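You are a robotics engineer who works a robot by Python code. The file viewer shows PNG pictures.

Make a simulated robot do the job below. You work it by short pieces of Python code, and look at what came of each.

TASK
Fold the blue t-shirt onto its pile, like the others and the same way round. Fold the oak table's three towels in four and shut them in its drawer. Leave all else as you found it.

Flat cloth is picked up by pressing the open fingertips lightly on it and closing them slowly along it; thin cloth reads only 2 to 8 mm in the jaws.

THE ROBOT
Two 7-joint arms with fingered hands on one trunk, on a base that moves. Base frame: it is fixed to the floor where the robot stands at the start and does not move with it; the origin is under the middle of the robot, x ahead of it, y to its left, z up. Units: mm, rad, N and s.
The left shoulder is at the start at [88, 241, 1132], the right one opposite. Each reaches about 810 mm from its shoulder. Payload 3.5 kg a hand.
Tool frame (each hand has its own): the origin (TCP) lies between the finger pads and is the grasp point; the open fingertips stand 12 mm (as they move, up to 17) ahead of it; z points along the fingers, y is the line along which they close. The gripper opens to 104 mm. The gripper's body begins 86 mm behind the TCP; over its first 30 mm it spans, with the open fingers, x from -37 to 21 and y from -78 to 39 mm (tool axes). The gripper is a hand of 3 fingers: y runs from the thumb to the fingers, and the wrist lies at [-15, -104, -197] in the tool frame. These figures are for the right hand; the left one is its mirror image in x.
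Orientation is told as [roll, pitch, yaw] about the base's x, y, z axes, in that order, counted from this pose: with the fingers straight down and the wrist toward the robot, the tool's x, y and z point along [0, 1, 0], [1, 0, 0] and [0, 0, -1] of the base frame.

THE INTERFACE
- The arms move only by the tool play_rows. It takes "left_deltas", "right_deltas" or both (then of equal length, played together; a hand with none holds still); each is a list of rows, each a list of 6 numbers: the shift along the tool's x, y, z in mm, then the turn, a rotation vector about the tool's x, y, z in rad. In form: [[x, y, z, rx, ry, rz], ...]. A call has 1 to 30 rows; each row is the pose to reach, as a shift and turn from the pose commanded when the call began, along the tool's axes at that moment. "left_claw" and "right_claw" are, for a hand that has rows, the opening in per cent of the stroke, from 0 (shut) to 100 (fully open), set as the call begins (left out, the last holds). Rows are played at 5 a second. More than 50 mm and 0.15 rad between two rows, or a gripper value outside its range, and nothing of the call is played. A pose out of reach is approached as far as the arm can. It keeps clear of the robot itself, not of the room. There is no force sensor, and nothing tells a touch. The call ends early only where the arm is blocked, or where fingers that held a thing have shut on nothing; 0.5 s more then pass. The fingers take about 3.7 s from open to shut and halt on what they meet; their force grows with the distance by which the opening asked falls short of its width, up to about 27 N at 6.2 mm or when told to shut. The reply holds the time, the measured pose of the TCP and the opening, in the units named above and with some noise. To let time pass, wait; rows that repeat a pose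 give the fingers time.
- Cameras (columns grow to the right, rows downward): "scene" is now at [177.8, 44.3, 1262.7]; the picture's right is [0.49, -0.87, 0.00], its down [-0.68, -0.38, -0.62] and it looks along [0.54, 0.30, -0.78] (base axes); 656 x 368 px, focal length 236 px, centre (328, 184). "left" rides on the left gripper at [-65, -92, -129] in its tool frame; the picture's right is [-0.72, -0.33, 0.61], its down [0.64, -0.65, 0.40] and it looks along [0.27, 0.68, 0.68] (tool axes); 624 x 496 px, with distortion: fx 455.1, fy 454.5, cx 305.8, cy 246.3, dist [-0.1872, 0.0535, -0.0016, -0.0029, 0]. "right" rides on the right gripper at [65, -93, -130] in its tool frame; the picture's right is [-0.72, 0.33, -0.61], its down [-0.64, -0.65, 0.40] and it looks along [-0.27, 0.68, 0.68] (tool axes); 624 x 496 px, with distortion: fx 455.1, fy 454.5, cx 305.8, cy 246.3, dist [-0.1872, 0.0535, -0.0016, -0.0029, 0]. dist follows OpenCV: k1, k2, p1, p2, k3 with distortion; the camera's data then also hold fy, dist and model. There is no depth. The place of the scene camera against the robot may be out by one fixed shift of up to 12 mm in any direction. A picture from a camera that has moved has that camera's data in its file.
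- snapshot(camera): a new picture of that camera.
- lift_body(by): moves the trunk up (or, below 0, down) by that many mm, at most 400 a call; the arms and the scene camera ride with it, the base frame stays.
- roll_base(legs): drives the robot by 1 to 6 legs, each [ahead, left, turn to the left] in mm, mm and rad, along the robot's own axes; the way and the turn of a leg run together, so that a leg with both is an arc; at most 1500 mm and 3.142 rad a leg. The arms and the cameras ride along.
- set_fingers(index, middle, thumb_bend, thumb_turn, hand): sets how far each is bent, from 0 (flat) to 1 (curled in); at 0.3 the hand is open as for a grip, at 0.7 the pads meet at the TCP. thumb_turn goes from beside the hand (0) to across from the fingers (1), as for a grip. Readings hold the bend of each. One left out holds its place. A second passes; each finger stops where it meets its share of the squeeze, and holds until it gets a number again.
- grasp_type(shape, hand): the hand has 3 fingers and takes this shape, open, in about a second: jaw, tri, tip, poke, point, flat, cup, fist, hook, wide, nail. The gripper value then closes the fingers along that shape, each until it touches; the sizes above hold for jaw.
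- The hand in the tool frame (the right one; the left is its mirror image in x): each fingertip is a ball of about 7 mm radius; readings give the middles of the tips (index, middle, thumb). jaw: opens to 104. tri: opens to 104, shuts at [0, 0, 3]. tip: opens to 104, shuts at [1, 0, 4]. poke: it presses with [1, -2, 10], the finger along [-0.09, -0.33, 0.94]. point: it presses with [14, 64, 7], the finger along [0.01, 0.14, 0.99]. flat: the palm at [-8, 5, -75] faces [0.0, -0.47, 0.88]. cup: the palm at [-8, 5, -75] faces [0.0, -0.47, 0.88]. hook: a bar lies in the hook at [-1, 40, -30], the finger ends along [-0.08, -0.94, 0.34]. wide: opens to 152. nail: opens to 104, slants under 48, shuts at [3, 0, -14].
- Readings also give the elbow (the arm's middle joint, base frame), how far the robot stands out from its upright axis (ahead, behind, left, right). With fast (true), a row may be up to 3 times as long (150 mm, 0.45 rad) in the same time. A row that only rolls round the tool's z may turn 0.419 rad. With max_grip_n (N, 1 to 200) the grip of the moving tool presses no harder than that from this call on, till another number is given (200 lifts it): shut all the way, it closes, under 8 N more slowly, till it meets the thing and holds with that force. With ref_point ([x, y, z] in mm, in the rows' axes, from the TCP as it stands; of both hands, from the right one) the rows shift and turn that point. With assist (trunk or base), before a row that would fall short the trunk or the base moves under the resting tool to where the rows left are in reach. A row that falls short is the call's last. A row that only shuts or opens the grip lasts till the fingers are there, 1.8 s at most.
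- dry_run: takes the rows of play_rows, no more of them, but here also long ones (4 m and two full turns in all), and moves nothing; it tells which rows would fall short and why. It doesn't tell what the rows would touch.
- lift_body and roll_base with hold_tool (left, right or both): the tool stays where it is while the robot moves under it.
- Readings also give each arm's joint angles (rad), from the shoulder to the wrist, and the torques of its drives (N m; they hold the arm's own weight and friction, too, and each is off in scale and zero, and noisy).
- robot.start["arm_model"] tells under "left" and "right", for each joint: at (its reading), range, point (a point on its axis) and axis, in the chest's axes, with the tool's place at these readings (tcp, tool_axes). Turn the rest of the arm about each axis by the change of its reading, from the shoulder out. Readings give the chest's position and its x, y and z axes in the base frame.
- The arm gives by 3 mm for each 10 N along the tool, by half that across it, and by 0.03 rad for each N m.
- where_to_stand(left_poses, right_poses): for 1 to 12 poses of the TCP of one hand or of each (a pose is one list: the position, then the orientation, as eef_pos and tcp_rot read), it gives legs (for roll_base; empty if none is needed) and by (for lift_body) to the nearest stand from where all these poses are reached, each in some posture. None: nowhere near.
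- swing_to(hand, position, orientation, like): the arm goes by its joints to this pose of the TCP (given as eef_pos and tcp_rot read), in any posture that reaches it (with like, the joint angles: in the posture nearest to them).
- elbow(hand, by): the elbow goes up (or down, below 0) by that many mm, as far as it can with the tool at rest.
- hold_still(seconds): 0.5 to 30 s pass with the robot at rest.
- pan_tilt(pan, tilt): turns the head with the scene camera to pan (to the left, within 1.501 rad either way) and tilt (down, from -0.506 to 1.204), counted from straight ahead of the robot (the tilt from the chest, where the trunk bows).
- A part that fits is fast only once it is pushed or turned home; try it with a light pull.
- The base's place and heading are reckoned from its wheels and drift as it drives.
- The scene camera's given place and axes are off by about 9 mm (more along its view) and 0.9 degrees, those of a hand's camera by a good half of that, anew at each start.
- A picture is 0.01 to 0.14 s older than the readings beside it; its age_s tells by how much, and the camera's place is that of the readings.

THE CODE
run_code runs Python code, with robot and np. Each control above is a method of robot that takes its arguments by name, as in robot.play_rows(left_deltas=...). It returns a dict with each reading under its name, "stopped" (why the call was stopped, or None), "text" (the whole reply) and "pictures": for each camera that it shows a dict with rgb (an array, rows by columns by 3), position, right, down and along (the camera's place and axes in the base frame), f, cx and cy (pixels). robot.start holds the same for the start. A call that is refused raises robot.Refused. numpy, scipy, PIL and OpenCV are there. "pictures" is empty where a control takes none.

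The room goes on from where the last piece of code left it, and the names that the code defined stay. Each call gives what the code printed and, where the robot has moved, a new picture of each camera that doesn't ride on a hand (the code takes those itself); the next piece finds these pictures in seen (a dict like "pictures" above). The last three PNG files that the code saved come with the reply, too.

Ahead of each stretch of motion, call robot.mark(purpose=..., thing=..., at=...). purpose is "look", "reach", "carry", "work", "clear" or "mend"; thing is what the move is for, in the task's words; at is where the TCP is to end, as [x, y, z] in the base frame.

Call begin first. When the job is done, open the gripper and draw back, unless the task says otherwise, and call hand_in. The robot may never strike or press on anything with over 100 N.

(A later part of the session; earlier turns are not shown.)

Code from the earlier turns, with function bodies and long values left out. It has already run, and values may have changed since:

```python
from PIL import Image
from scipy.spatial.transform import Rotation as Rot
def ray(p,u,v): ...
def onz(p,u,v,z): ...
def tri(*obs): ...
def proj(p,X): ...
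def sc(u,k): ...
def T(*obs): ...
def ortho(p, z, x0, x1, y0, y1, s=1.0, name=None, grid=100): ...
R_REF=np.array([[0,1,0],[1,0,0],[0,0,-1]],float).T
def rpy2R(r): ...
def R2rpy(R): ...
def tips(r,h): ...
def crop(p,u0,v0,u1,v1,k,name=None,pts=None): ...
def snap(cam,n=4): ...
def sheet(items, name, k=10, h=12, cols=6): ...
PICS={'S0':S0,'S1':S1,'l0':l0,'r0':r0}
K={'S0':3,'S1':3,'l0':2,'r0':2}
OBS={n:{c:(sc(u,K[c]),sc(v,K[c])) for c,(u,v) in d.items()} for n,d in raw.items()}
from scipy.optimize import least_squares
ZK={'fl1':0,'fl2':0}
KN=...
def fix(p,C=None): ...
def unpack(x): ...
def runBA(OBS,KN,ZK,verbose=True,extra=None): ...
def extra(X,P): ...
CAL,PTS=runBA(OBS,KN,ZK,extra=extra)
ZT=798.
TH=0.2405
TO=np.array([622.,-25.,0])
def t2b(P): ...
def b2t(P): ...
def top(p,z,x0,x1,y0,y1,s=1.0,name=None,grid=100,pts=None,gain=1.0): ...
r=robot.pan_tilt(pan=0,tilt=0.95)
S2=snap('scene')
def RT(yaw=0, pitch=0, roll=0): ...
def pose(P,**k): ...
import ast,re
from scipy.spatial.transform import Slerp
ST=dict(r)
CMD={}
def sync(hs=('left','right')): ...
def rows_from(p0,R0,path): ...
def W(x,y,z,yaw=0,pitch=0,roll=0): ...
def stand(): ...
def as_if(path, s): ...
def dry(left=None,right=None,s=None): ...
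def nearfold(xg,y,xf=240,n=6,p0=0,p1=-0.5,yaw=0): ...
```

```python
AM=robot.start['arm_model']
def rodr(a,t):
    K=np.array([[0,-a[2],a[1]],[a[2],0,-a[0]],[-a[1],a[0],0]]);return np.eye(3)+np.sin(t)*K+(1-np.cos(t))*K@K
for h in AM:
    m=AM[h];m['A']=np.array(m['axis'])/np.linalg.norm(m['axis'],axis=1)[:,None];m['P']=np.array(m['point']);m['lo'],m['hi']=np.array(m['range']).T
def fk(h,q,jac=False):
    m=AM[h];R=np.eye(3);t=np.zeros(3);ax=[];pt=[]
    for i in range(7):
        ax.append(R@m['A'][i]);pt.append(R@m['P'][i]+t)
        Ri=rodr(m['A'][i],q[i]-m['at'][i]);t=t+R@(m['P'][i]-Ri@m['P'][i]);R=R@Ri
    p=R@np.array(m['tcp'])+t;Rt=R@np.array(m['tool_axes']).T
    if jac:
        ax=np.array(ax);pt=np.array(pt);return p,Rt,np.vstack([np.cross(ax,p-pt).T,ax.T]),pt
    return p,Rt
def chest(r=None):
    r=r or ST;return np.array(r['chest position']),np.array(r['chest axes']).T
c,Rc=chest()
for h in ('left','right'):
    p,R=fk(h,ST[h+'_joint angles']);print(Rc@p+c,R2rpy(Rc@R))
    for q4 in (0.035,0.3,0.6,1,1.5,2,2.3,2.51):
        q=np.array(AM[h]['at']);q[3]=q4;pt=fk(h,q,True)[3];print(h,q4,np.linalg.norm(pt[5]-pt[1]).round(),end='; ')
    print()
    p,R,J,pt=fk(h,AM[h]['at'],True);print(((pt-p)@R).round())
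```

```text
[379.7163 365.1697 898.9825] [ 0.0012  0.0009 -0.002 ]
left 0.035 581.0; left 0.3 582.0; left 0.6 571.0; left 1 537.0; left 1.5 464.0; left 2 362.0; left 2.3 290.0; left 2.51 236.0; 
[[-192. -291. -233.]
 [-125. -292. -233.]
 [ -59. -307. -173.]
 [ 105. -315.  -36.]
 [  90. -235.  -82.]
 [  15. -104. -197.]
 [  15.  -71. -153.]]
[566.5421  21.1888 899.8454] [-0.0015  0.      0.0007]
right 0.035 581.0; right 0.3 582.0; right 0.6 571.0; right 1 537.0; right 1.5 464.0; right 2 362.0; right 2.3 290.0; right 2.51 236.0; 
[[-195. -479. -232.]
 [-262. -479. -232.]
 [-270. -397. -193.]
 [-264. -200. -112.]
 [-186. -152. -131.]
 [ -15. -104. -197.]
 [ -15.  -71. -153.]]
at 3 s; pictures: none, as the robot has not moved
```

```python
def ik(h,p,R,q0,it=60,mid=0.0):
    m=AM[h];q=np.array(q0,float);lo=m['lo']+.03;hi=m['hi']-.03;qm=(lo+hi)/2
    for i in range(it):
        pp,RR,J,_=fk(h,q,True);e=np.r_[(p-pp)/300,Rot.from_matrix(R@RR.T).as_rotvec()];J=J.copy();J[:3]/=300
        free=np.ones(7)
        for k in range(3):
            Jf=J*free;Ji=Jf.T@np.linalg.inv(Jf@Jf.T+1e-4*np.eye(6));dq=Ji@e
            g=-((q-qm)/(hi-lo)*2)**3*mid*free*(i<it-8);dq+=g-Ji@(Jf@g)
            bad=((q>=hi-1e-6)&(dq>0))|((q<=lo+1e-6)&(dq<0))
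            if not bad.any():break
            free[bad]=0
        dq*=min(1,0.3/max(1e-9,abs(dq).max()));q=np.clip(q+dq,lo,hi)
        if abs(e).max()<3e-4 and (mid==0 or i>10):break
    pp,RR=fk(h,q);return q,np.linalg.norm(p-pp)+300*np.linalg.norm(Rot.from_matrix(R@RR.T).as_rotvec())
def chest_at(s,cx=68.6,cz=1135.8,bow=0.1917):
    Rz=Rot.from_euler('z',s[2]+TH).as_matrix();return t2b([s[0],s[1],0])+Rz@[cx,0,cz],Rz@Rot.from_euler('y',bow).as_matrix()
def track(h,path,ch,q0=None,show=False):
    c,Rc=ch;q=np.array(ST[h+'_joint angles'] if q0 is None else q0);es=[]
    for p,R in path:
        q,e=ik(h,Rc.T@(p-c),Rc.T@R,q,mid=0.3);es.append(int(round(e)))
        if show:print(q.round(2),round(e),b2t(Rc@fk(h,q,True)[3][3]+c).round())
    return es
QN=np.array([0.5,0.5,-0.3,1.8,0.6,-1.7,0.8])
for cz,cx,bow in((1136,68.6,.19),(1250,30,0.08),(1250,0,0)):
  for sx in (-330,-260,-200,-140):
    ch=chest_at((sx,1000,0),cx,cz,bow)
    print(cz,cx,sx,track('left',nearfold(45,1245,p1=-.4),ch,QN),track('right',nearfold(165,740,p1=-.4),ch,QN))
for by in (-75,-100,-150,-200,-230,100,200):
    print(by,robot.where_to_stand(right_poses=[pose([-598+600+by*0,172-240,812+by*2],pitch=0)])['text'].replace('\n',' '))
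```

```text
1136 68.6 -330 [27, 4, 0, 0, 29, 117] [0, 0, 0, 0, 0, 0]
1136 68.6 -260 [92, 84, 0, 0, 0, 25] [0, 0, 0, 0, 0, 0]
1136 68.6 -200 [134, 152, 24, 0, 0, 0] [35, 25, 0, 0, 0, 0]
1136 68.6 -140 [144, 215, 91, 0, 0, 12] [90, 87, 52, 52, 34, 10]
1250 30 -330 [0, 0, 0, 0, 115, 216] [0, 0, 0, 0, 0, 54]
1250 30 -260 [0, 0, 0, 0, 8, 125] [0, 0, 0, 0, 0, 0]
1250 30 -200 [0, 40, 0, 0, 0, 41] [0, 0, 0, 0, 0, 0]
1250 30 -140 [1, 81, 26, 0, 0, 0] [0, 0, 0, 0, 0, 0]
1250 0 -330 [0, 0, 0, 0, 153, 252] [0, 0, 0, 0, 38, 100]
1250 0 -260 [0, 0, 0, 0, 53, 162] [0, 0, 0, 0, 0, 0]
1250 0 -200 [0, 13, 0, 0, 0, 70] [0, 0, 0, 0, 0, 0]
1250 0 -140 [0, 61, 0, 0, 0, 0] [0, 0, 0, 0, 0, 0]
-75 legs: [] by: -100.0
-100 legs: [] by: -200.0
-150 legs: [] by: -200.0
-200 legs: [[75.0, 0.0, 0.0]] by: -200.0
-230 legs: [[150.0, 0.0, 0.0]] by: -200.0
100 legs: [] by: -100.0
200 legs: [[75.0, 0.0, 0.0]] by: 100.0
at 3 s; pictures: scene
```

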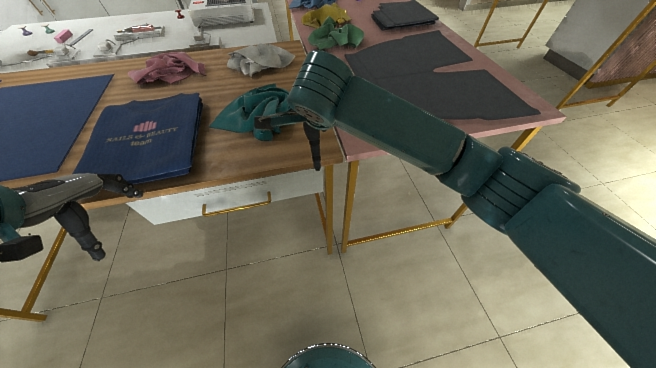

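```python
from scipy.interpolate import PchipInterpolator
LOG=[]
def upd(r):
    for k,v in r.items():
        if k not in('pictures','text','stopped'): ST[k]=v
    LOG.append({k:v for k,v in r.items() if k not in('pictures','text')})
    if r.get('stopped'): print('STOPPED:',r['stopped'])
    extra=[l for l in r['text'].split('\n') if not re.match(r'(time|left_|right_|trunk travel|robot x|stands out|chest |head pan)',l)]
    if extra: print('MSG:',extra)
    return r
def where(hs=('left','right')):
    for h in hs:
        p=np.array(ST[h+'_eef_pos']);R=rpy2R(ST[h+'_tcp_rot'])
        print(h,'tcp',b2t(p).round(1),'err',(b2t(p)-b2t(CMD[h][0])).round(1),'rot err',Rot.from_matrix(CMD[h][1].T@R).as_rotvec().round(3),'gap',ST[h+'_finger_gap'],'tipz',tips(ST,h)[:,2].round(1),'q',np.round(ST[h+'_joint angles'],2))
def curve(h,wps):
    pts=[CMD[h]]+list(wps)
    P=np.array([p for p,R in pts]);Rs=Rot.from_matrix([R for p,R in pts])
    d=np.array([max(np.linalg.norm(P[i+1]-P[i]),330*(Rs[i].inv()*Rs[i+1]).magnitude(),1e-3) for i in range(len(P)-1)])
    s=np.r_[0,np.cumsum(d)];return s,P,Rs
def sample(hp,step=35,n=None,ease=True,sync_=False,lin=False):
    cs={h:curve(h,w) for h,w in hp.items()}
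    if sync_:
        d=np.max([np.diff(c[0]) for c in cs.values()],0);s=np.r_[0,np.cumsum(d)];cs={h:(s,c[1],c[2]) for h,c in cs.items()}
    Lm=max(c[0][-1] for c in cs.values())
    N=n or max(1,int(np.ceil(Lm/step*(1.25 if ease else 1))))
    while True:
        t=np.arange(1,N+1)/N
        if ease and N>2:
            a=0.2;v=1/(1-a);t=np.where(t<a,v*t*t/(2*a),np.where(t>1-a,1-v*(1-t)**2/(2*a),v*(t-a/2)))
        out={};ok=True
        for h,(s,P,Rs) in cs.items():
            u=np.clip(t*s[-1],0,s[-1]);Pt=P
            if lin or len(s)<3: X=np.stack([np.interp(u,s,P[:,k]) for k in range(3)],1)
            else: X=t2b(PchipInterpolator(s,b2t(P))(u))
            Q=Slerp(s,Rs)(u);out[h]=list(zip(X,Q.as_matrix()))
            XX=np.vstack([P[0],X]);QQ=Rot.concatenate([Rs[0],Q])
            if np.linalg.norm(np.diff(XX,axis=0),axis=1).max()>48 or (QQ[:-1].inv()*QQ[1:]).magnitude().max()>0.14: ok=False
        if ok:return out
        N+=1
def play(paths,lc=None,rc=None,check=True,**kw):
    N=len(next(iter(paths.values())));parts=int(np.ceil(N/30));b=np.linspace(0,N,parts+1).round().astype(int)
    if check:
        idx=np.unique(np.linspace(0,N-1,min(N,30)).round().astype(int))
        t=robot.dry_run(**{h+'_deltas':rows_from(*CMD[h],[pa[i] for i in idx]) for h,pa in paths.items()})['text']
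        if 'short' in t and 'would fall short' in t: print(t);raise RuntimeError('dry run falls short')
    for i0,i1 in zip(b[:-1],b[1:]):
        a={h+'_deltas':rows_from(*CMD[h],pa[i0:i1]) for h,pa in paths.items()}
        if i0==0:
            if lc is not None:a['left_claw']=lc
            if rc is not None:a['right_claw']=rc
        r=upd(robot.play_rows(**a,**kw))
        if r.get('stopped'):
            sync(paths.keys());where();raise RuntimeError('stopped')
        for h,pa in paths.items():CMD[h]=pa[i1-1]
    return r
def move(left=None,right=None,lc=None,rc=None,step=35,n=None,ease=True,sync_=False,lin=False,check=True,**kw):
    hp={h:w for h,w in (('left',left),('right',right)) if w}
    return play(sample(hp,step,n,ease,sync_,lin),lc,rc,check,**kw)
def mark(purpose,thing,P): robot.mark(purpose=purpose,thing=thing,at=[float(round(v)) for v in t2b(P)])
def drive(*stands,hold=None):
    x,y,h=ST['robot x, y, heading'];legs=[]
    for s in stands:
        g=t2b([s[0],s[1],0]);dh=s[2]+TH-h;d=Rot.from_euler('z',-h).apply([g[0]-x,g[1]-y,0])[:2]
        if abs(dh)>1e-4:   # arc: body-frame way that ends at d
            a=np.sin(dh)/dh;b=(1-np.cos(dh))/dh;d=np.linalg.solve([[a,-b],[b,a]],d)
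        legs.append([float(d[0]),float(d[1]),float(dh)]);x,y,h=g[0],g[1],h+dh
    r=upd(robot.roll_base(legs=legs,**({'hold_tool':hold} if hold else {})))
    sync([h for h in('left','right') if hold not in (h,'both')]);print('stand',stand().round(3));return r
def look(cam='scene',n=4):
    p=snap(cam,n);p['head']=ST['robot x, y, heading'][2];p['st']=dict(ST);return p
def rel(x,y,z,yaw=0,pitch=0,roll=0):
    X,Y,h=ST['robot x, y, heading'];return (Rot.from_euler('z',h).apply([x,y,z])+[X,Y,0],RT(yaw+h-TH,pitch,roll))
mark('reach','blue t-shirt',[60,1300,900])
move([rel(445,310,900)],[rel(500,-310,930)],lc=45,rc=45)
where();print(ST['left_fingertips'],ST['right_fingertips'],ST['chest position'])
drive((-385,1000,0));where()
S3=look();top(S3,ZT,-100,900,300,1600,1.2,'o0.png');Image.fromarray(S3['rgb']).resize((1968,1104),Image.LANCZOS).save('s1.png')
```

```text
MSG: ["left joints allow a turn about the tool's z of: [3.84, -0.524]", "right joints allow a turn about the tool's z of: [2.094, -3.665]"]
left tcp [-88.7 365.3 900. ] err [-0.1 -0.2  0. ] rot err [0.002 0.002 0.004] gap 46.0 tipz [895.2 895.  897.6] q [ 0.41  0.84 -0.04  2.37  0.73 -1.69  0.59]
right tcp [-185.8 -249.1  929.7] err [ 0.2  0.2 -0.3] rot err [-0.    -0.     0.002] gap 46.8 tipz [925.8 927.  926.6] q [ 1.    1.18 -0.7   2.18  0.94 -1.41  0.84]
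[[-6.4, 30.5, 4.7], [10.7, 30.5, 5.0], [0.3, -30.8, 2.5]] [[6.6, 30.3, 3.9], [-10.6, 30.6, 2.7], [0.0, -30.1, 3.1]] [68.5, -0.0, 1136.2]
stand [-394.057  976.052    0.025]
left tcp [  45.9 1297.1  900.3] err [0. 0. 0.] rot err [0. 0. 0.] gap 46.0 tipz [895.6 895.3 897.8] q [ 0.41  0.84 -0.04  2.37  0.73 -1.69  0.59]
right tcp [114.7 678.7 930. ] err [0. 0. 0.] rot err [0. 0. 0.] gap 46.8 tipz [926.1 927.3 926.9] q [ 1.    1.18 -0.7   2.18  0.94 -1.41  0.84]
at 11 s; pictures: scene, o0.png, s1.png
```

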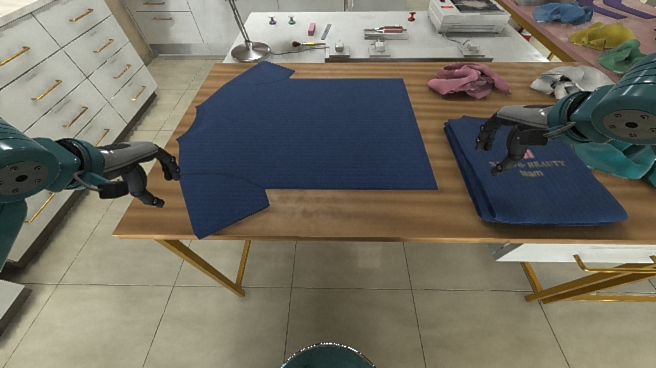

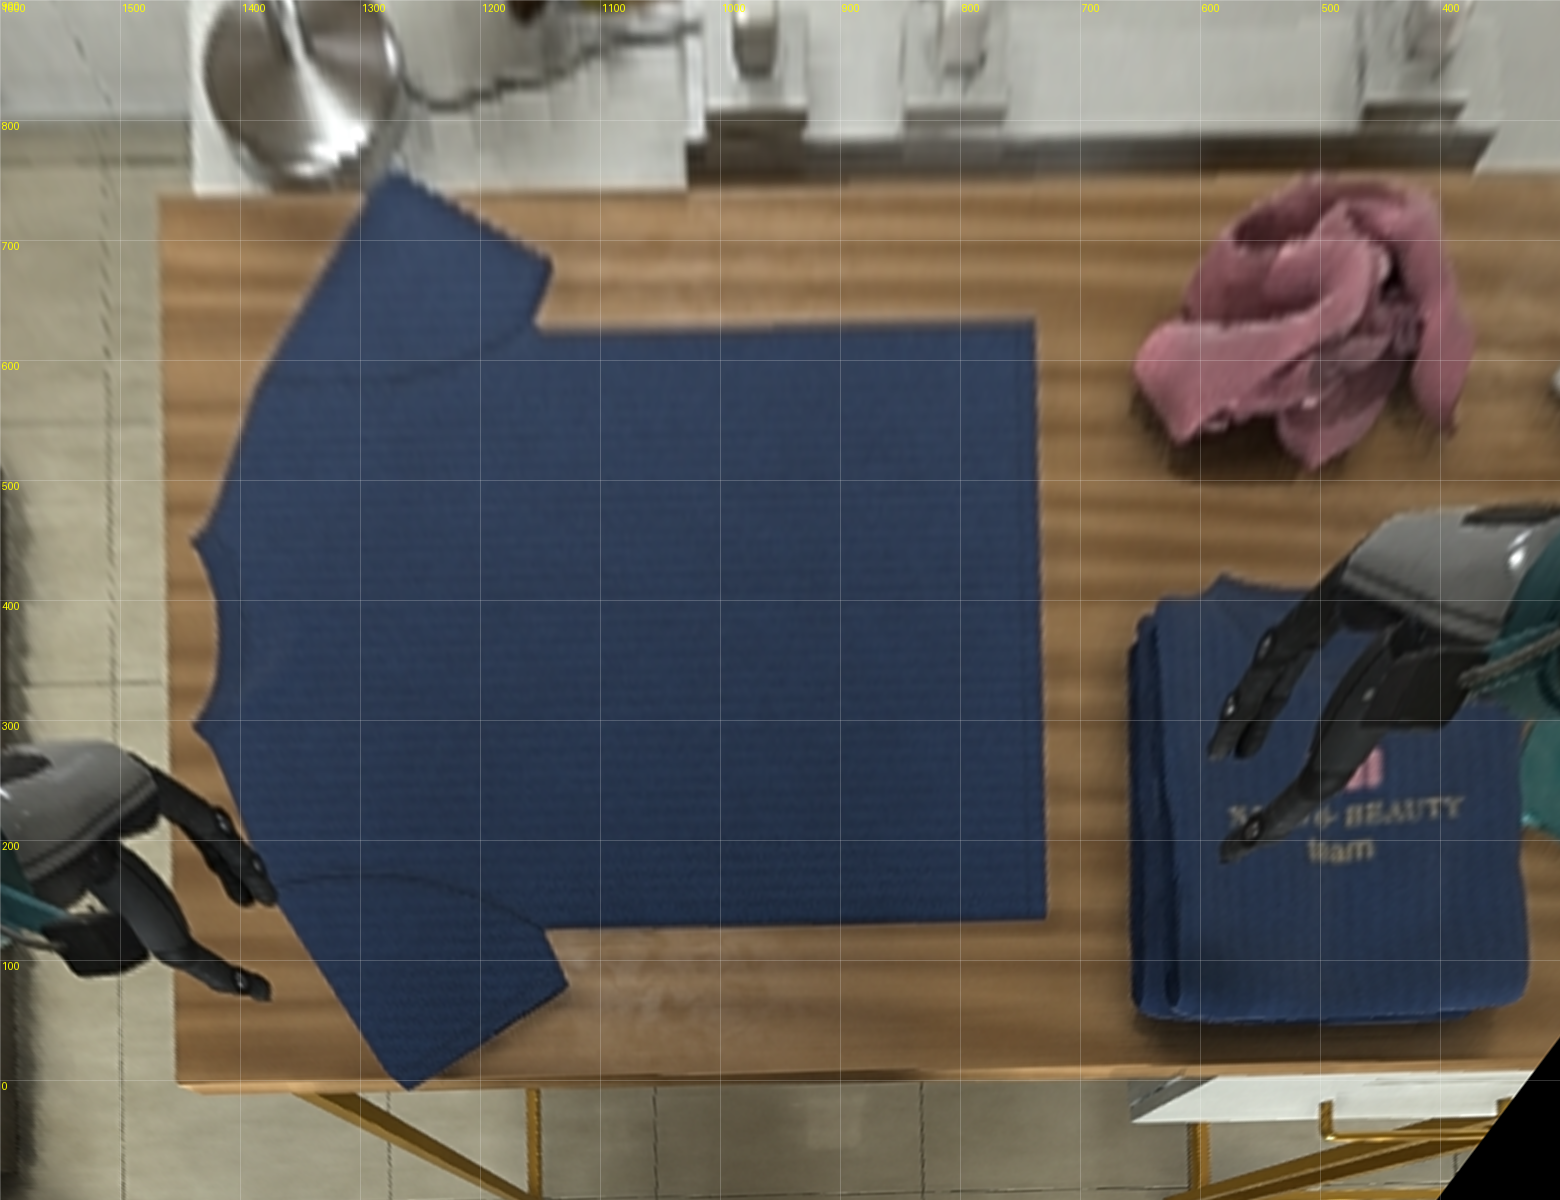

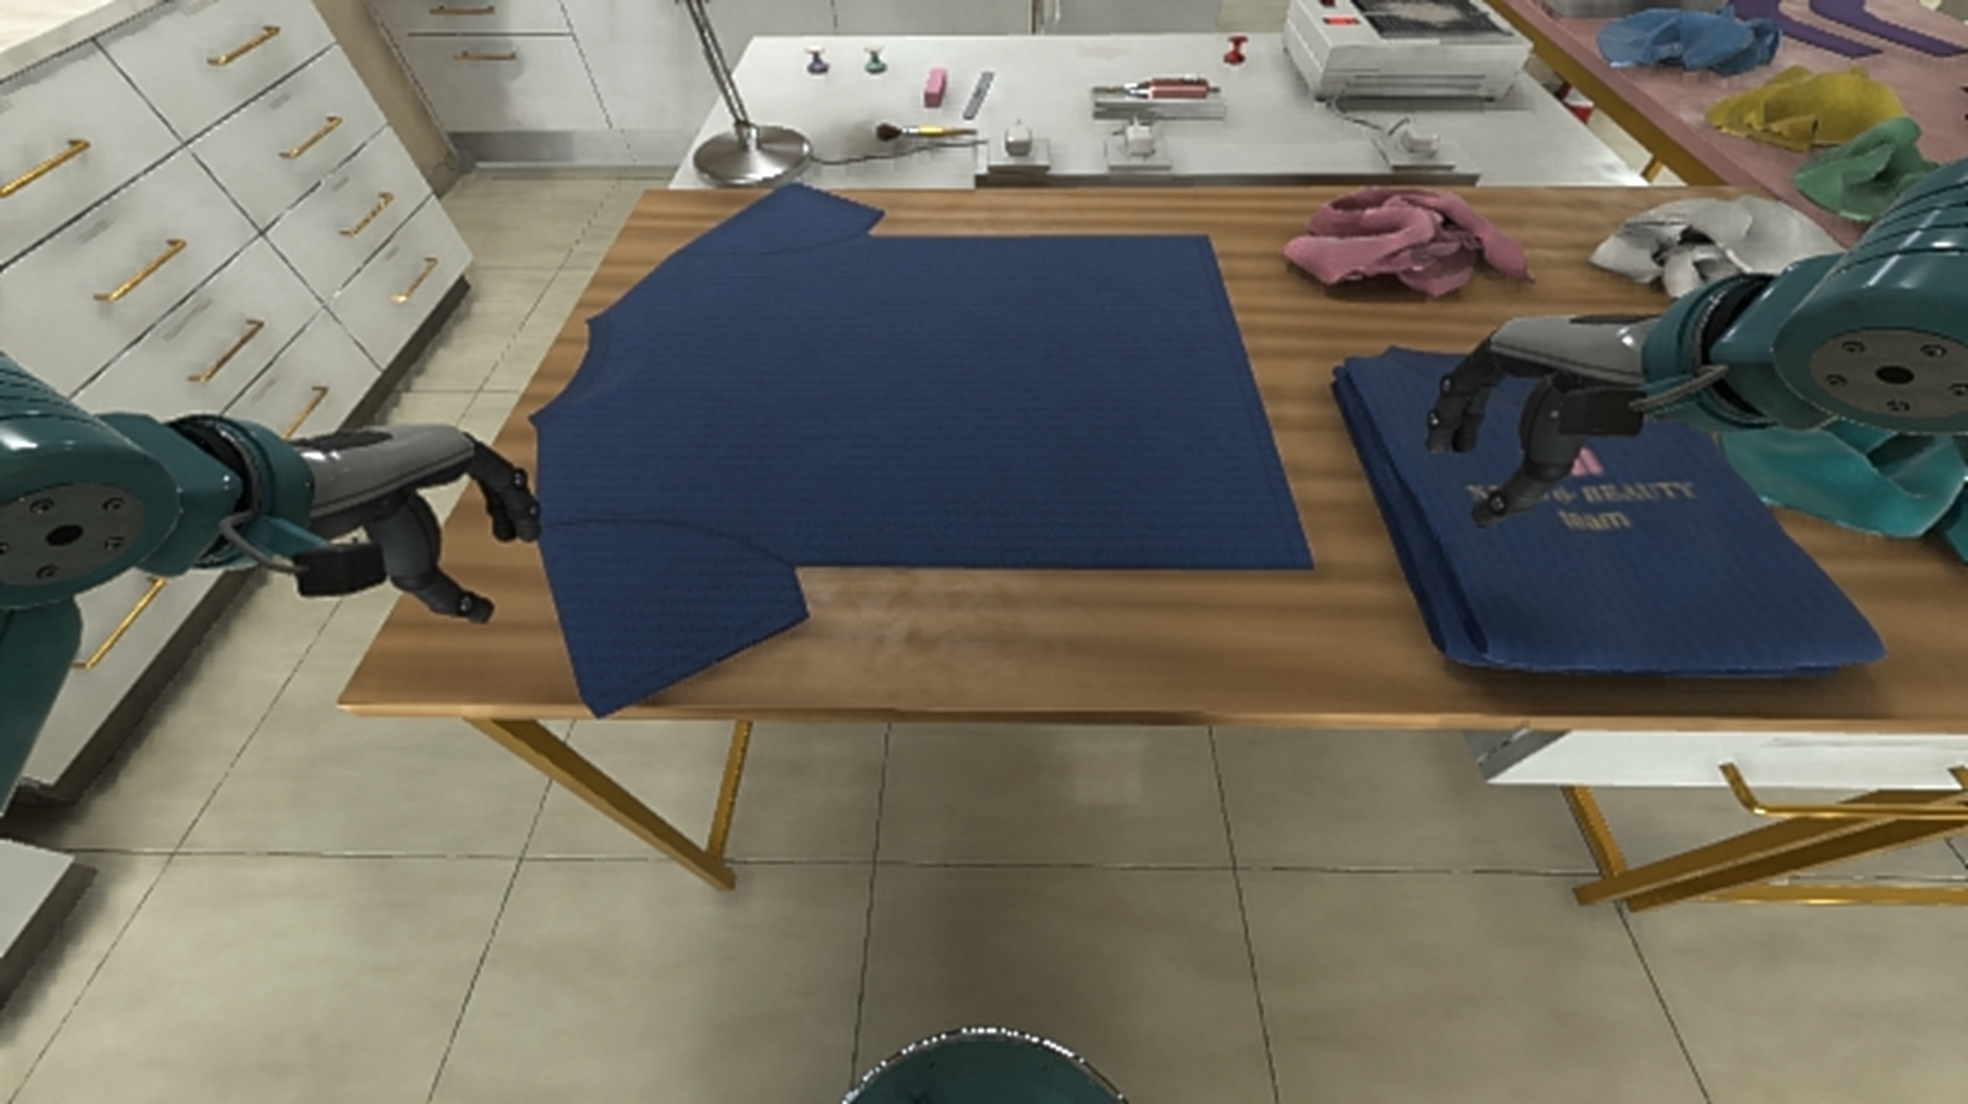

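```python
l3=look('left');r3=look('right')
crop(fix(l3),0,0,624,496,2,'c0.png',tips(ST,'left'));crop(fix(r3),0,0,624,496,2,'c1.png',tips(ST,'right'))
a=crop(fix(S3),130,140,200,220,10,None,tips(ST,'left'));b=crop(fix(S3),460,110,530,190,10,None,tips(ST,'right'))
I=Image.new('RGB',(1400,800));I.paste(a,(0,0));I.paste(b,(700,0));I.save('c2.png')
```

```text
at 11 s; pictures: c0.png, c1.png, c2.png
```

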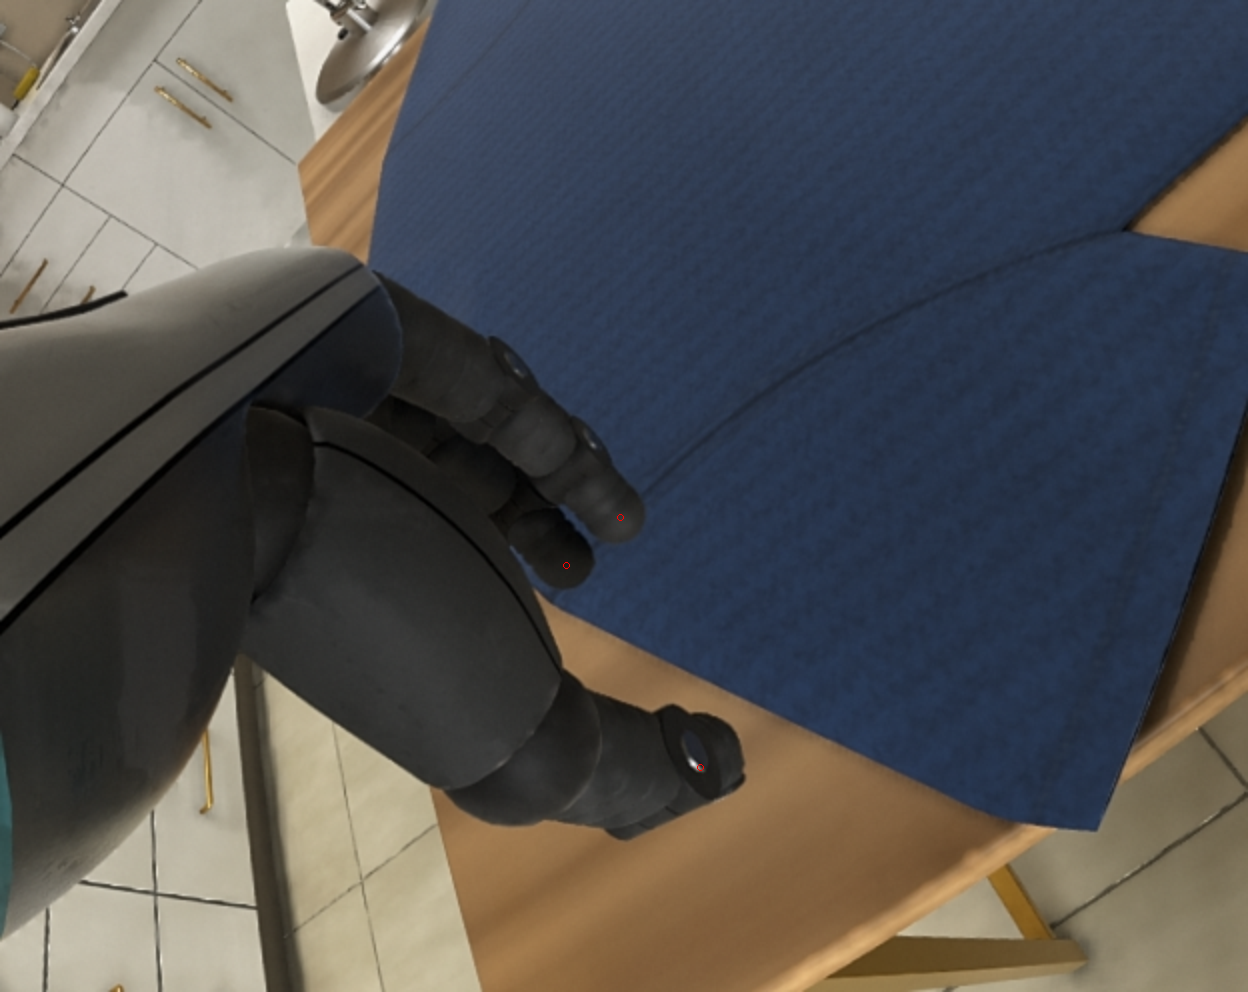

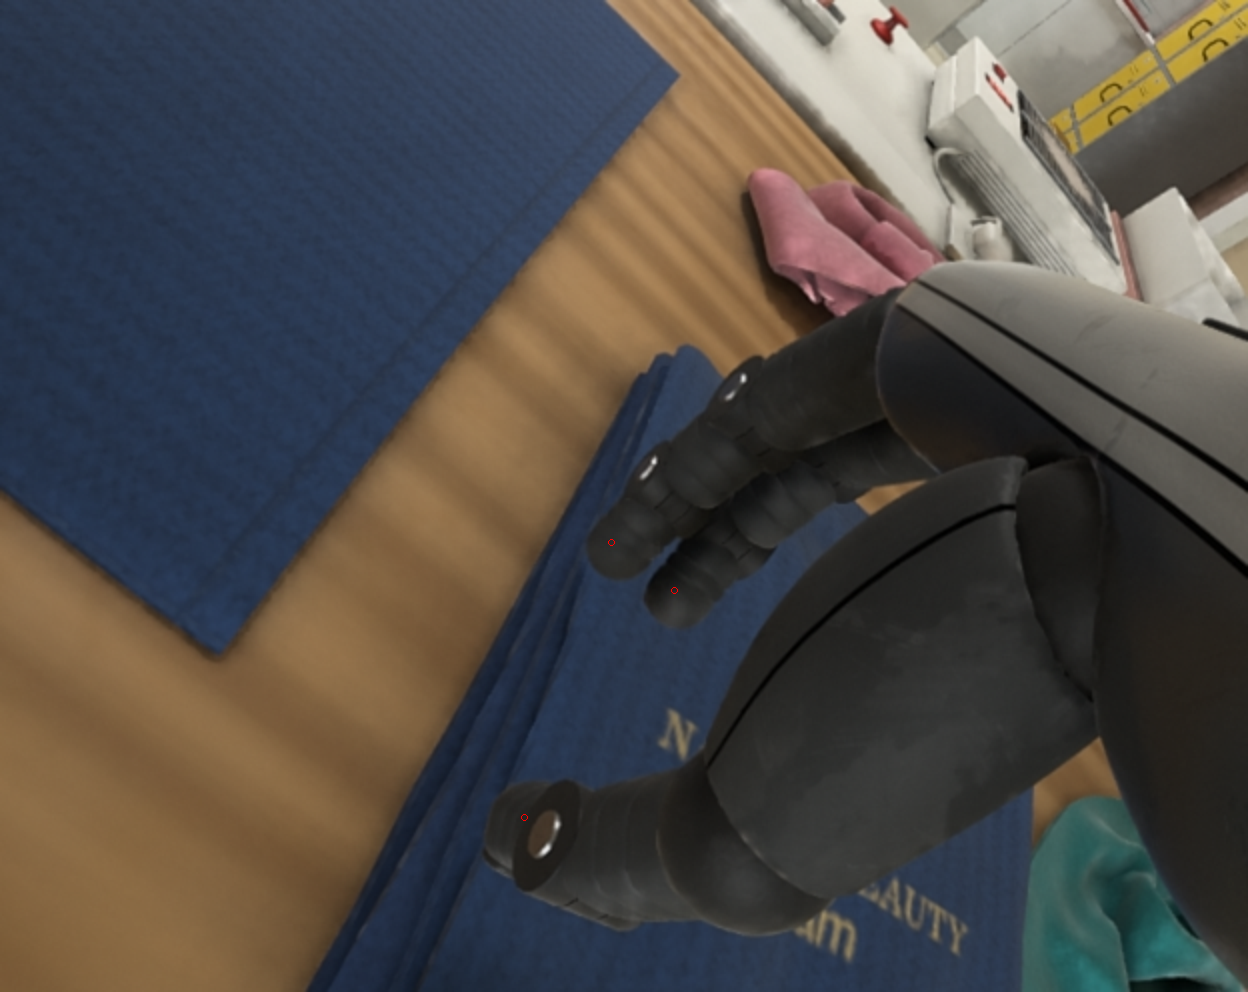

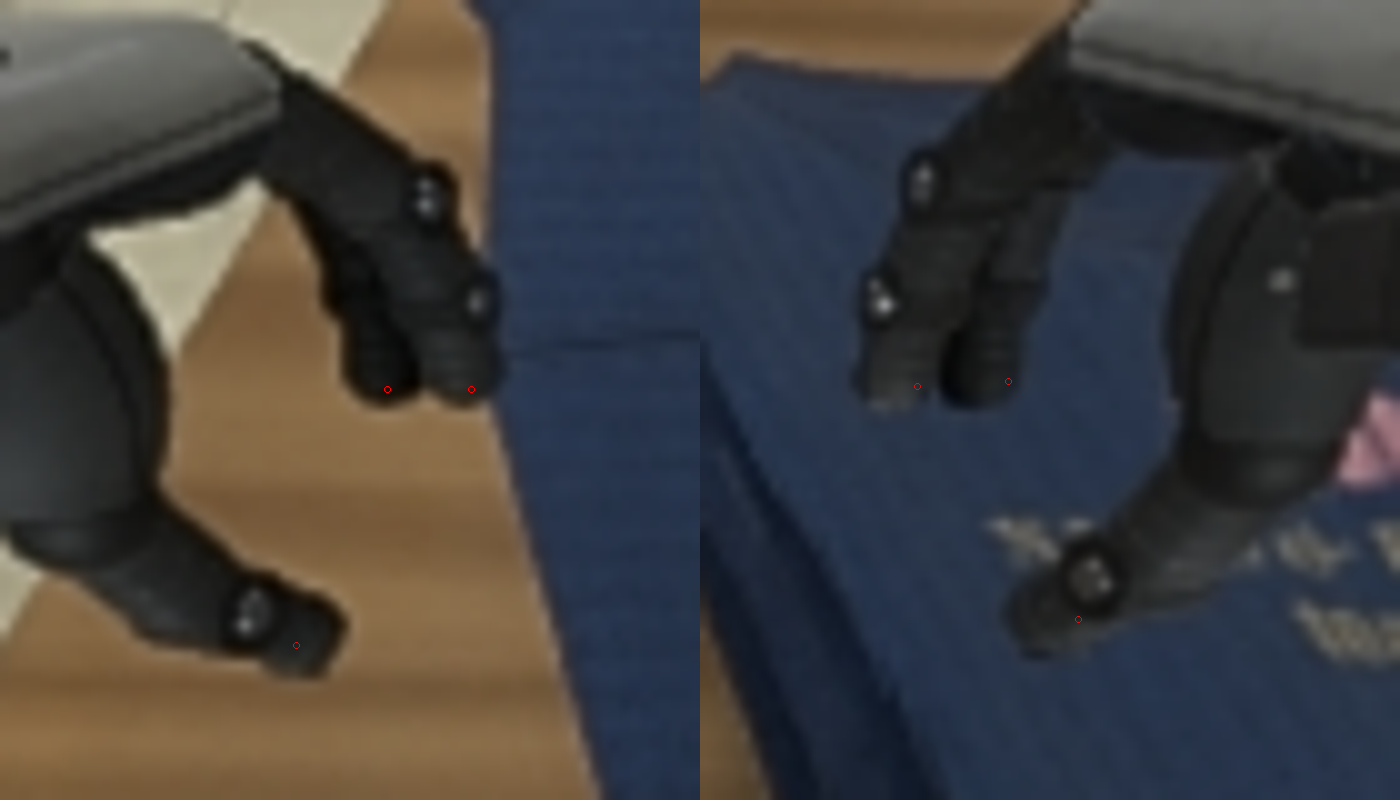

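```python
PICS.update(S2=S2,S3=S3,l3=l3,r3=r3);K.update(S2=3,S3=3,l3=2,r3=2)
for k in PICS:PICS[k]['grp']=1 if k[1]=='3' else 0
print(b2t(onz(fix(l3),sc(361,2),sc(881,2),0)),[b2t(onz(fix(S3),sc(u,3),sc(v,3),0)).round() for u,v in [(173,853),(520,857),(875,862),(1235,868),(1612,872)]])
print([b2t(onz(fix(S2),sc(u,3),sc(v,3),0)).round() for u,v in [(307,891),(679,807),(1499,1013)]])
raw={'slN':{'S3':(598,717),'l3':(1098,830)},'apN':{'S3':(795,567),'l3':(1126,231)},'tabFL':{'S3':(646,190),'l3':(298,165),'S0':(492,101)},'tabNL':{'S3':(338,705)},
'hemN':{'S3':(1313,569),'r3':(217,656),'S0':(643,354),'S2':(173,513)},'hemfar':{'S3':(1209,236),'r3':(679,75),'S2':(342,222)},'red':{'S3':(1237,39),'r3':(897,17),'S2':(538,33)},
'fl2':{'S3':(875,862),'S2':(307,891)},'fl1':{'S3':(1235,868),'S2':(679,807)},'fl5':{'S3':(520,857),'l3':(361,881)},'hL':{'S3':(1756,810),'S2':(612,645)},'hR':{'S2':(810,604)},'drBL':{'S3':(1487,783),'S2':(464,674)},'teal1':{'S2':(628,381)},'wtab':{'S3':(753,37)}}
NEW={n:{c:(sc(u,K[c]),sc(v,K[c])) for c,(u,v) in d.items()} for n,d in raw.items()}
sheet([(n+' '+c,PICS[c],*uv) for n,d in NEW.items() for c,uv in d.items()],'sh.png',k=9,h=12,cols=8)
```

```text
[ 649.8744 2403.1008    0.    ] [array([  56., 2391.,    0.]), array([  69., 1789.,    0.]), array([  81., 1185.,    0.]), array([ 91., 583.,   0.]), array([105., -36.,   0.])]
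[array([  89., 1171.,    0.]), array([ 86., 571.,   0.]), array([-512., -629.,    0.])]
at 11 s; pictures: sh.png
```

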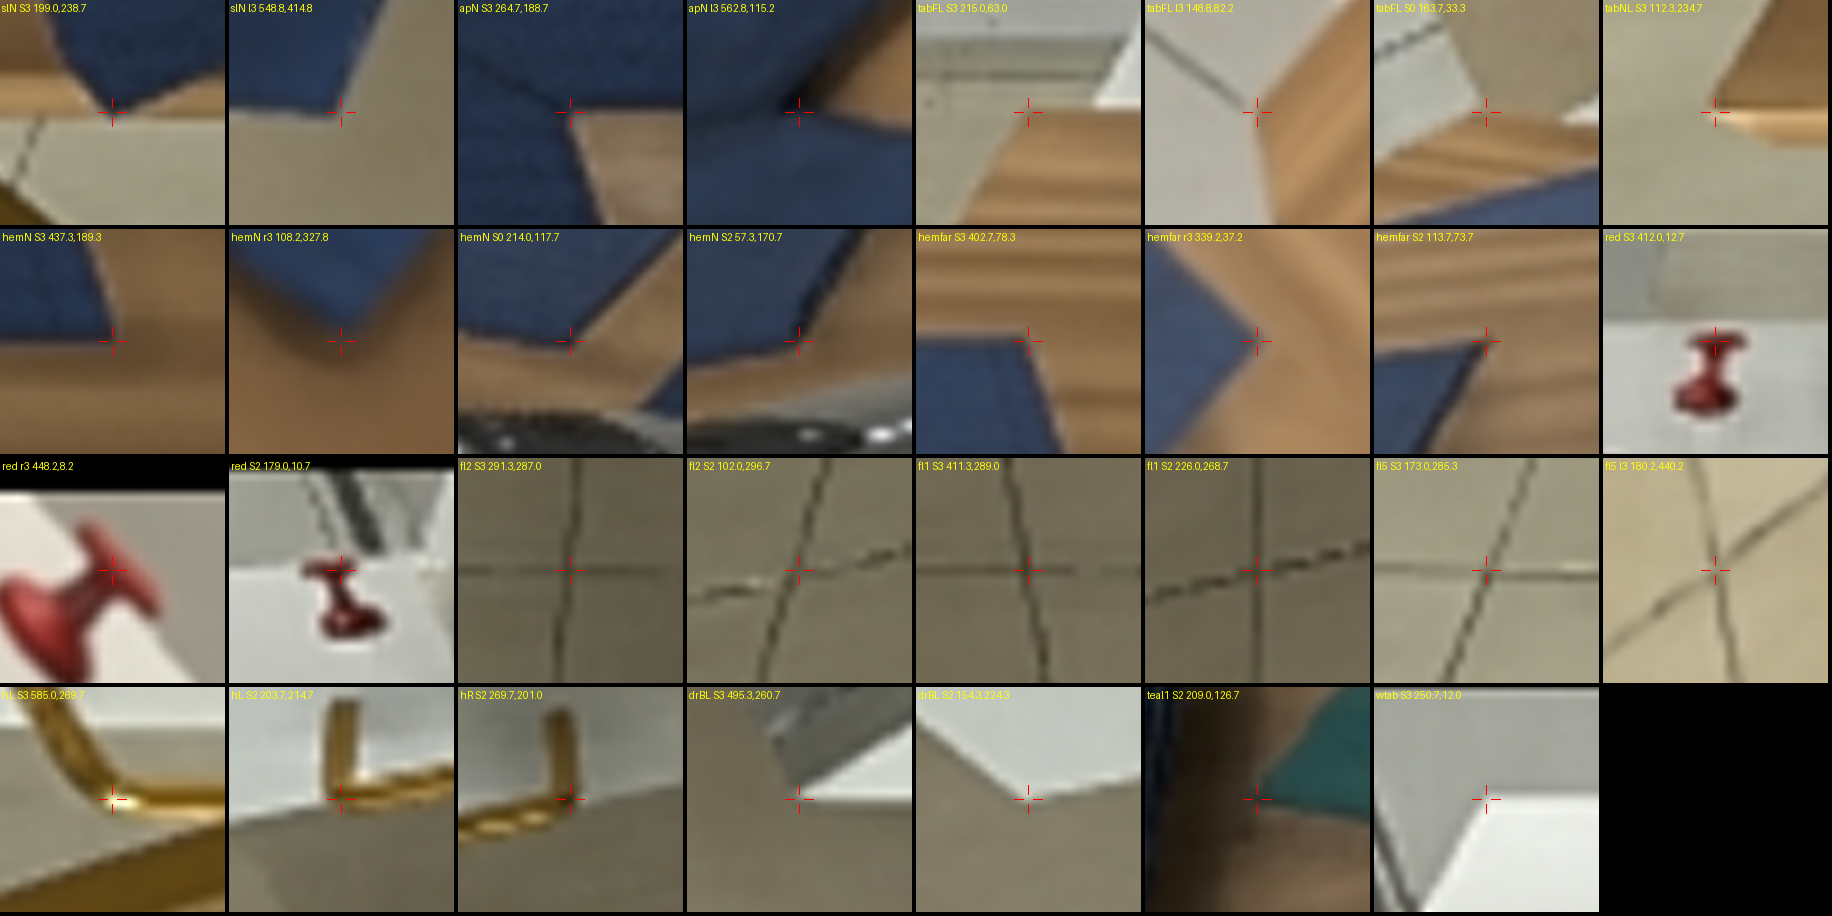

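```python
NEW['fl6']={'l3':NEW['fl5'].pop('l3')};ZK['fl5']=0;ZK['fl6']=0
for (n,c),d in {('slN','S3'):(0,.7),('slN','l3'):(-.3,.5),('apN','S3'):(-.3,-.4),('apN','l3'):(.8,0),('tabFL','l3'):(-.4,0),('tabFL','S3'):(-.5,-.4),('hemN','S3'):(.5,.2),('hemN','S0'):(.3,.6),('hemN','S2'):(0,.5),('hemfar','S3'):(0,-.4),('hemfar','r3'):(.4,0),('red','S3'):(.3,0),('red','r3'):(1,-.2),('red','S2'):(-1.5,-.2),('fl2','S2'):(-.4,.7),('fl5','S3'):(0,.4),('hL','S2'):(0,-.3),('drBL','S3'):(-.3,0),('drBL','S2'):(-.2,.3),('teal1','S2'):(-.3,0),('wtab','S3'):(0,-.3)}.items():
    NEW[n][c]=(NEW[n][c][0]+d[0],NEW[n][c][1]+d[1])
for n,d in NEW.items(): OBS.setdefault(n,{}).update(d)
tl=tips(S3['st'],'left');tr=tips(S3['st'],'right')
c10=lambda u,v,u0,v0:(u0+sc(u,10),v0+sc(v,10))
KN+= [('S3',tl[0],c10(461,370,130,140),.7),('S3',tl[1],c10(380,372,130,140),.7),('S3',tl[2],c10(303,637,130,140),1),('S3',tr[0],c10(197,374,460,110),.7),('S3',tr[1],c10(281,372,460,110),.7),('S3',tr[2],c10(345,620,460,110),1),
('l3',tl[0],(sc(613,2),sc(512,2)),1.5),('l3',tl[1],(sc(562,2),sc(557,2)),1.5),('l3',tl[2],(sc(700,2),sc(757,2)),4),('r3',tr[0],(sc(618,2),sc(548,2)),1.5),('r3',tr[1],(sc(678,2),sc(596,2)),1.5),('r3',tr[2],(sc(527,2),sc(828,2)),4)]
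def runBA2(extra,ng=1):
    names=list(OBS)
    X0=[onz(fix(PICS[list(OBS[n])[0]]),*OBS[n][list(OBS[n])[0]],ZK.get(n,PTS[n][2] if n in PTS else 798)) for n in names]
    sig=np.array([5,5,8,.01,.01,.01,6,6,6]+[3,3,4.5,.006,.006,.006]*2+[30,30,.03]*ng);n0=len(sig)
    piv=np.array([100,900,0.])
    def f(x,show=False):
        C=unpack(x);P={k:fix(p,C) for k,p in PICS.items()};r=list(x[:n0]/sig);X=x[n0:].reshape(-1,3)
        D=[(np.eye(3),np.zeros(3))]+[(rodr([0,0,1],x[23+3*g]),np.r_[x[21+3*g:23+3*g],0]) for g in range(ng)]
        for n,Xn in zip(names,X):
            e=[]
            for c,uv in OBS[n].items():
                Rg,tg=D[PICS[c]['grp']]
                d=proj(P[c],Rg@(Xn-piv)+piv+tg)-uv;e.append((c,d.round(1).tolist()));r+=list(np.nan_to_num(d,nan=99)/(0.5 if c[0]=='S' else 0.8))
            if n in ZK:r.append((Xn[2]-ZK[n])/1.)
            if show:print(n,b2t(Xn).round(1),e)
        for c,Xk,uv,s in KN:
            d=proj(P[c],Xk)-uv;r+=list(d/s)
            if show:print('known',c,d.round(1),end='; ')
        r+=list(extra(dict(zip(names,X)),P));return np.array(r)
    s=least_squares(f,np.r_[CAL['scene'],CAL['left'],CAL['right'],np.zeros(3*ng),np.ravel(X0)],x_scale=np.r_[sig,np.full(3*len(names),10)],loss='soft_l1')
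    f(s.x,True);cov=np.linalg.pinv(s.jac.T@s.jac);print('\nsd',np.sqrt(np.diag(cov))[:n0].round(4));print('drift',s.x[21:n0])
    return unpack(s.x),dict(zip(names,s.x[n0:].reshape(-1,3))),s.x[21:n0]
def extra(X,P):
    z=X['tabNL'][2];a=X['fl2']-X['fl1'];b=np.array([a[1],-a[0],0])
    return [(X['hemfar'][2]-z-2)/1,(X['hemN'][2]-z-2)/1,(X['apN'][2]-z-2)/1,(X['tabFL'][2]-z)/1,(X['slN'][2]-z-1)/2,(X['teal1'][2]-z-5)/4,(X['hL'][2]-X['hR'][2])/1.,(X['drBL'][2]-X['drBR'][2])/1.5,*(X['fl4']-X['fl2']-b)[:2],*(X['fl5']-X['fl2']-a)[:2],*(X['fl6']-X['fl2']-2*a-b)[:2]]
CAL,PTS,dr=runBA2(extra);print(CAL,np.linalg.norm(PTS['fl2']-PTS['fl1']))
```

```text
teal1 [210.9 343.5 803.6] [('S0', [-0.8, -0.4]), ('S1', [0.2, 0.7]), ('l0', [0.3, 0.0]), ('S2', [-0.2, -0.3])]
teal2 [105.3 165.4 805. ] [('S0', [-0.7, -0.1]), ('S1', [0.2, -0.2]), ('r0', [0.1, 0.3])]
hL [-28.5 382.  701.7] [('S0', [0.2, 0.0]), ('S1', [0.1, -0.3]), ('l0', [1.3, 1.4]), ('S3', [-0.1, -0.5]), ('S2', [0.1, -0.3])]
hR [-27.7 204.3 700.8] [('S0', [0.0, -0.1]), ('S1', [-0.5, 0.0]), ('l0', [0.1, -1.8]), ('S2', [-0.5, -0.0])]
drBL [  6.1 545.1 649.3] [('S0', [0.0, -0.3]), ('S1', [-0.0, -0.0]), ('S3', [-0.1, 0.5]), ('S2', [0.1, -0.2])]
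drBR [  5.9  41.9 649.3] [('S0', [0.2, 0.0]), ('r0', [-0.1, -0.1])]
fl1 [ 82.2 570.3  -0.1] [('S0', [-0.3, -0.6]), ('S1', [-0.1, 0.4]), ('l0', [-0.1, 0.0]), ('S3', [-0.0, -0.1]), ('S2', [0.1, 0.0])]
fl2 [  82.7 1172.8    0.1] [('S0', [0.3, -0.4]), ('S1', [-0.2, 0.4]), ('S3', [-0.1, 0.6]), ('S2', [-0.1, -0.0])]
hemfar [617.3 714.9 803.2] [('S0', [-0.1, -0.2]), ('S1', [0.1, -0.2]), ('S3', [-0.4, 0.3]), ('r3', [-0.0, 0.2]), ('S2', [0.3, 0.1])]
tabNL [   5.2 1438.2  800.7] [('S0', [-0.5, -0.6]), ('S1', [0.6, 0.3]), ('S3', [0.1, 0.1])]
slN [  -5.6 1246.   804.9] [('S0', [0.2, 0.2]), ('S1', [-0.2, 0.6]), ('S3', [-0.2, -0.1]), ('l3', [0.0, -0.1])]
red [1218.5  561.6  813.4] [('S0', [0.1, 0.1]), ('S1', [0.2, -0.1]), ('l0', [0.3, 1.5]), ('S3', [0.1, 0.0]), ('r3', [0.4, -0.3]), ('S2', [-0.1, 0.1])]
wtab [1332.9 1420.8  788.1] [('S0', [-0.1, -0.0]), ('S1', [0.2, -0.1]), ('S3', [-0.0, 0.2])]
ptab [  4.5 -31.5 770. ] [('S0', [0.1, -0.1]), ('r0', [-0.1, 0.1])]
fl4 [ 685.  1172.2   -0.3] [('l0', [-1.2, -0.3])]
apN [ 121.8 1130.7  802.8] [('S3', [0.2, 1.7]), ('l3', [-0.3, -0.1])]
tabFL [ 746.1 1439.2  800.3] [('S3', [0.4, -0.1]), ('l3', [-0.1, 0.1]), ('S0', [-0.5, -0.2])]
hemN [125.1 715.6 802.4] [('S3', [0.2, -0.0]), ('r3', [-0.0, -0.1]), ('S0', [-0.2, 0.3]), ('S2', [-0.0, -0.2])]
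fl5 [  83.4 1775.4    0.2] [('S3', [0.2, 0.5])]
fl6 [ 685.9 2377.4   -0.1] [('l3', [-0.1, -0.5])]
known S0 [ 0.3 -0.4]; known S0 [0.3 0.7]; known S0 [-0.4 -1.4]; known S1 [0.2 0.7]; known S1 [-1.1  1.3]; known l0 [-2.4 -1.9]; known l0 [-3.  -0.9]; known l0 [-6.  -9.9]; known r0 [1.8 0.8]; known r0 [0.9 2.5]; known r0 [5.9 4.4]; known S3 [0.8 0.9]; known S3 [0.6 0.7]; known S3 [-0.8 -0.5]; known S3 [-0.2  0.4]; known S3 [0.3 0.1]; known S3 [ 0.7 -1.2]; known l3 [1.2 0.5]; known l3 [0.1 1.9]; known l3 [-3.3  0.7]; known r3 [-1.6 -0.8]; known r3 [ 0.2 -0.7]; known r3 [ 0.8 -0.7]; 
sd [1.3458 3.1989 3.5314 0.0015 0.0017 0.0015 1.0887 1.4655 4.6024 0.6757 0.7301 1.7773 0.0024 0.0019 0.0024 0.9023 0.8592 1.8728 0.0033 0.0036 0.0038 1.9778
 2.0979 0.002 ]
drift [-4.5693  0.1191  0.0232]
{'scene': array([ 6.2074, -2.4781, -5.3441,  0.0137, -0.0146, -0.0005,  4.8345, -3.3567,  1.0787]), 'left': array([ -1.2361,   6.135 , -12.9845,  -0.0047,   0.0045,  -0.001 ]), 'right': array([-1.2764,  1.4557,  6.4286, -0.0011,  0.0061,  0.0031])} 602.4984666549196
at 11 s; pictures: none, as the robot has not moved
```

```python
ZT=800.5
FR0=(TH,TO.copy())
piv=np.array([100,900,0.]);TO=rodr([0,0,1],dr[2])@(TO-piv)+piv+np.r_[dr[:2],0];TH=TH+dr[2]
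FR1=(TH,TO.copy())
for p in PICS.values(): p['fr']=FR1 if p['grp'] else FR0
_top=top
def top(p,*a,**k):
    global TH,TO
    sv=(TH,TO)
    if 'fr' in p: TH,TO=p['fr']
    try: return _top(p,*a,**k)
    finally: TH,TO=sv
best=[]
for z in range(820,860,2):
    A=np.array(top(S2,z,170,235,440,600,1,grid=0).convert('L'),float);B=np.array(top(S3,z,170,235,440,600,1,grid=0).convert('L'),float)
    best.append((round(np.corrcoef(A.ravel(),B.ravel())[0,1],2),z))
print(best);zp=max(best)[1]
I=Image.new('RGB',(1800,1000))
for i,p in enumerate((S2,S3)): I.paste(top(p,zp,-20,480,300,750,2,grid=50,gain=1.4),(900*i,0))
I.save('o0.png')
top(S3,803,-50,800,650,1500,1.3,'o1.png',grid=50,gain=1.3);print(stand())
```

```text
[(np.float64(-0.16), 820), (np.float64(-0.18), 822), (np.float64(-0.17), 824), (np.float64(-0.12), 826), (np.float64(-0.06), 828), (np.float64(-0.02), 830), (np.float64(0.06), 832), (np.float64(0.19), 834), (np.float64(0.24), 836), (np.float64(0.24), 838), (np.float64(0.28), 840), (np.float64(0.3), 842), (np.float64(0.32), 844), (np.float64(0.36), 846), (np.float64(0.37), 848), (np.float64(0.41), 850), (np.float64(0.46), 852), (np.float64(0.38), 854), (np.float64(0.28), 856), (np.float64(0.24), 858)]
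[-390.7321  977.2531    0.0013]
at 11 s; pictures: o0.png, o1.png
```

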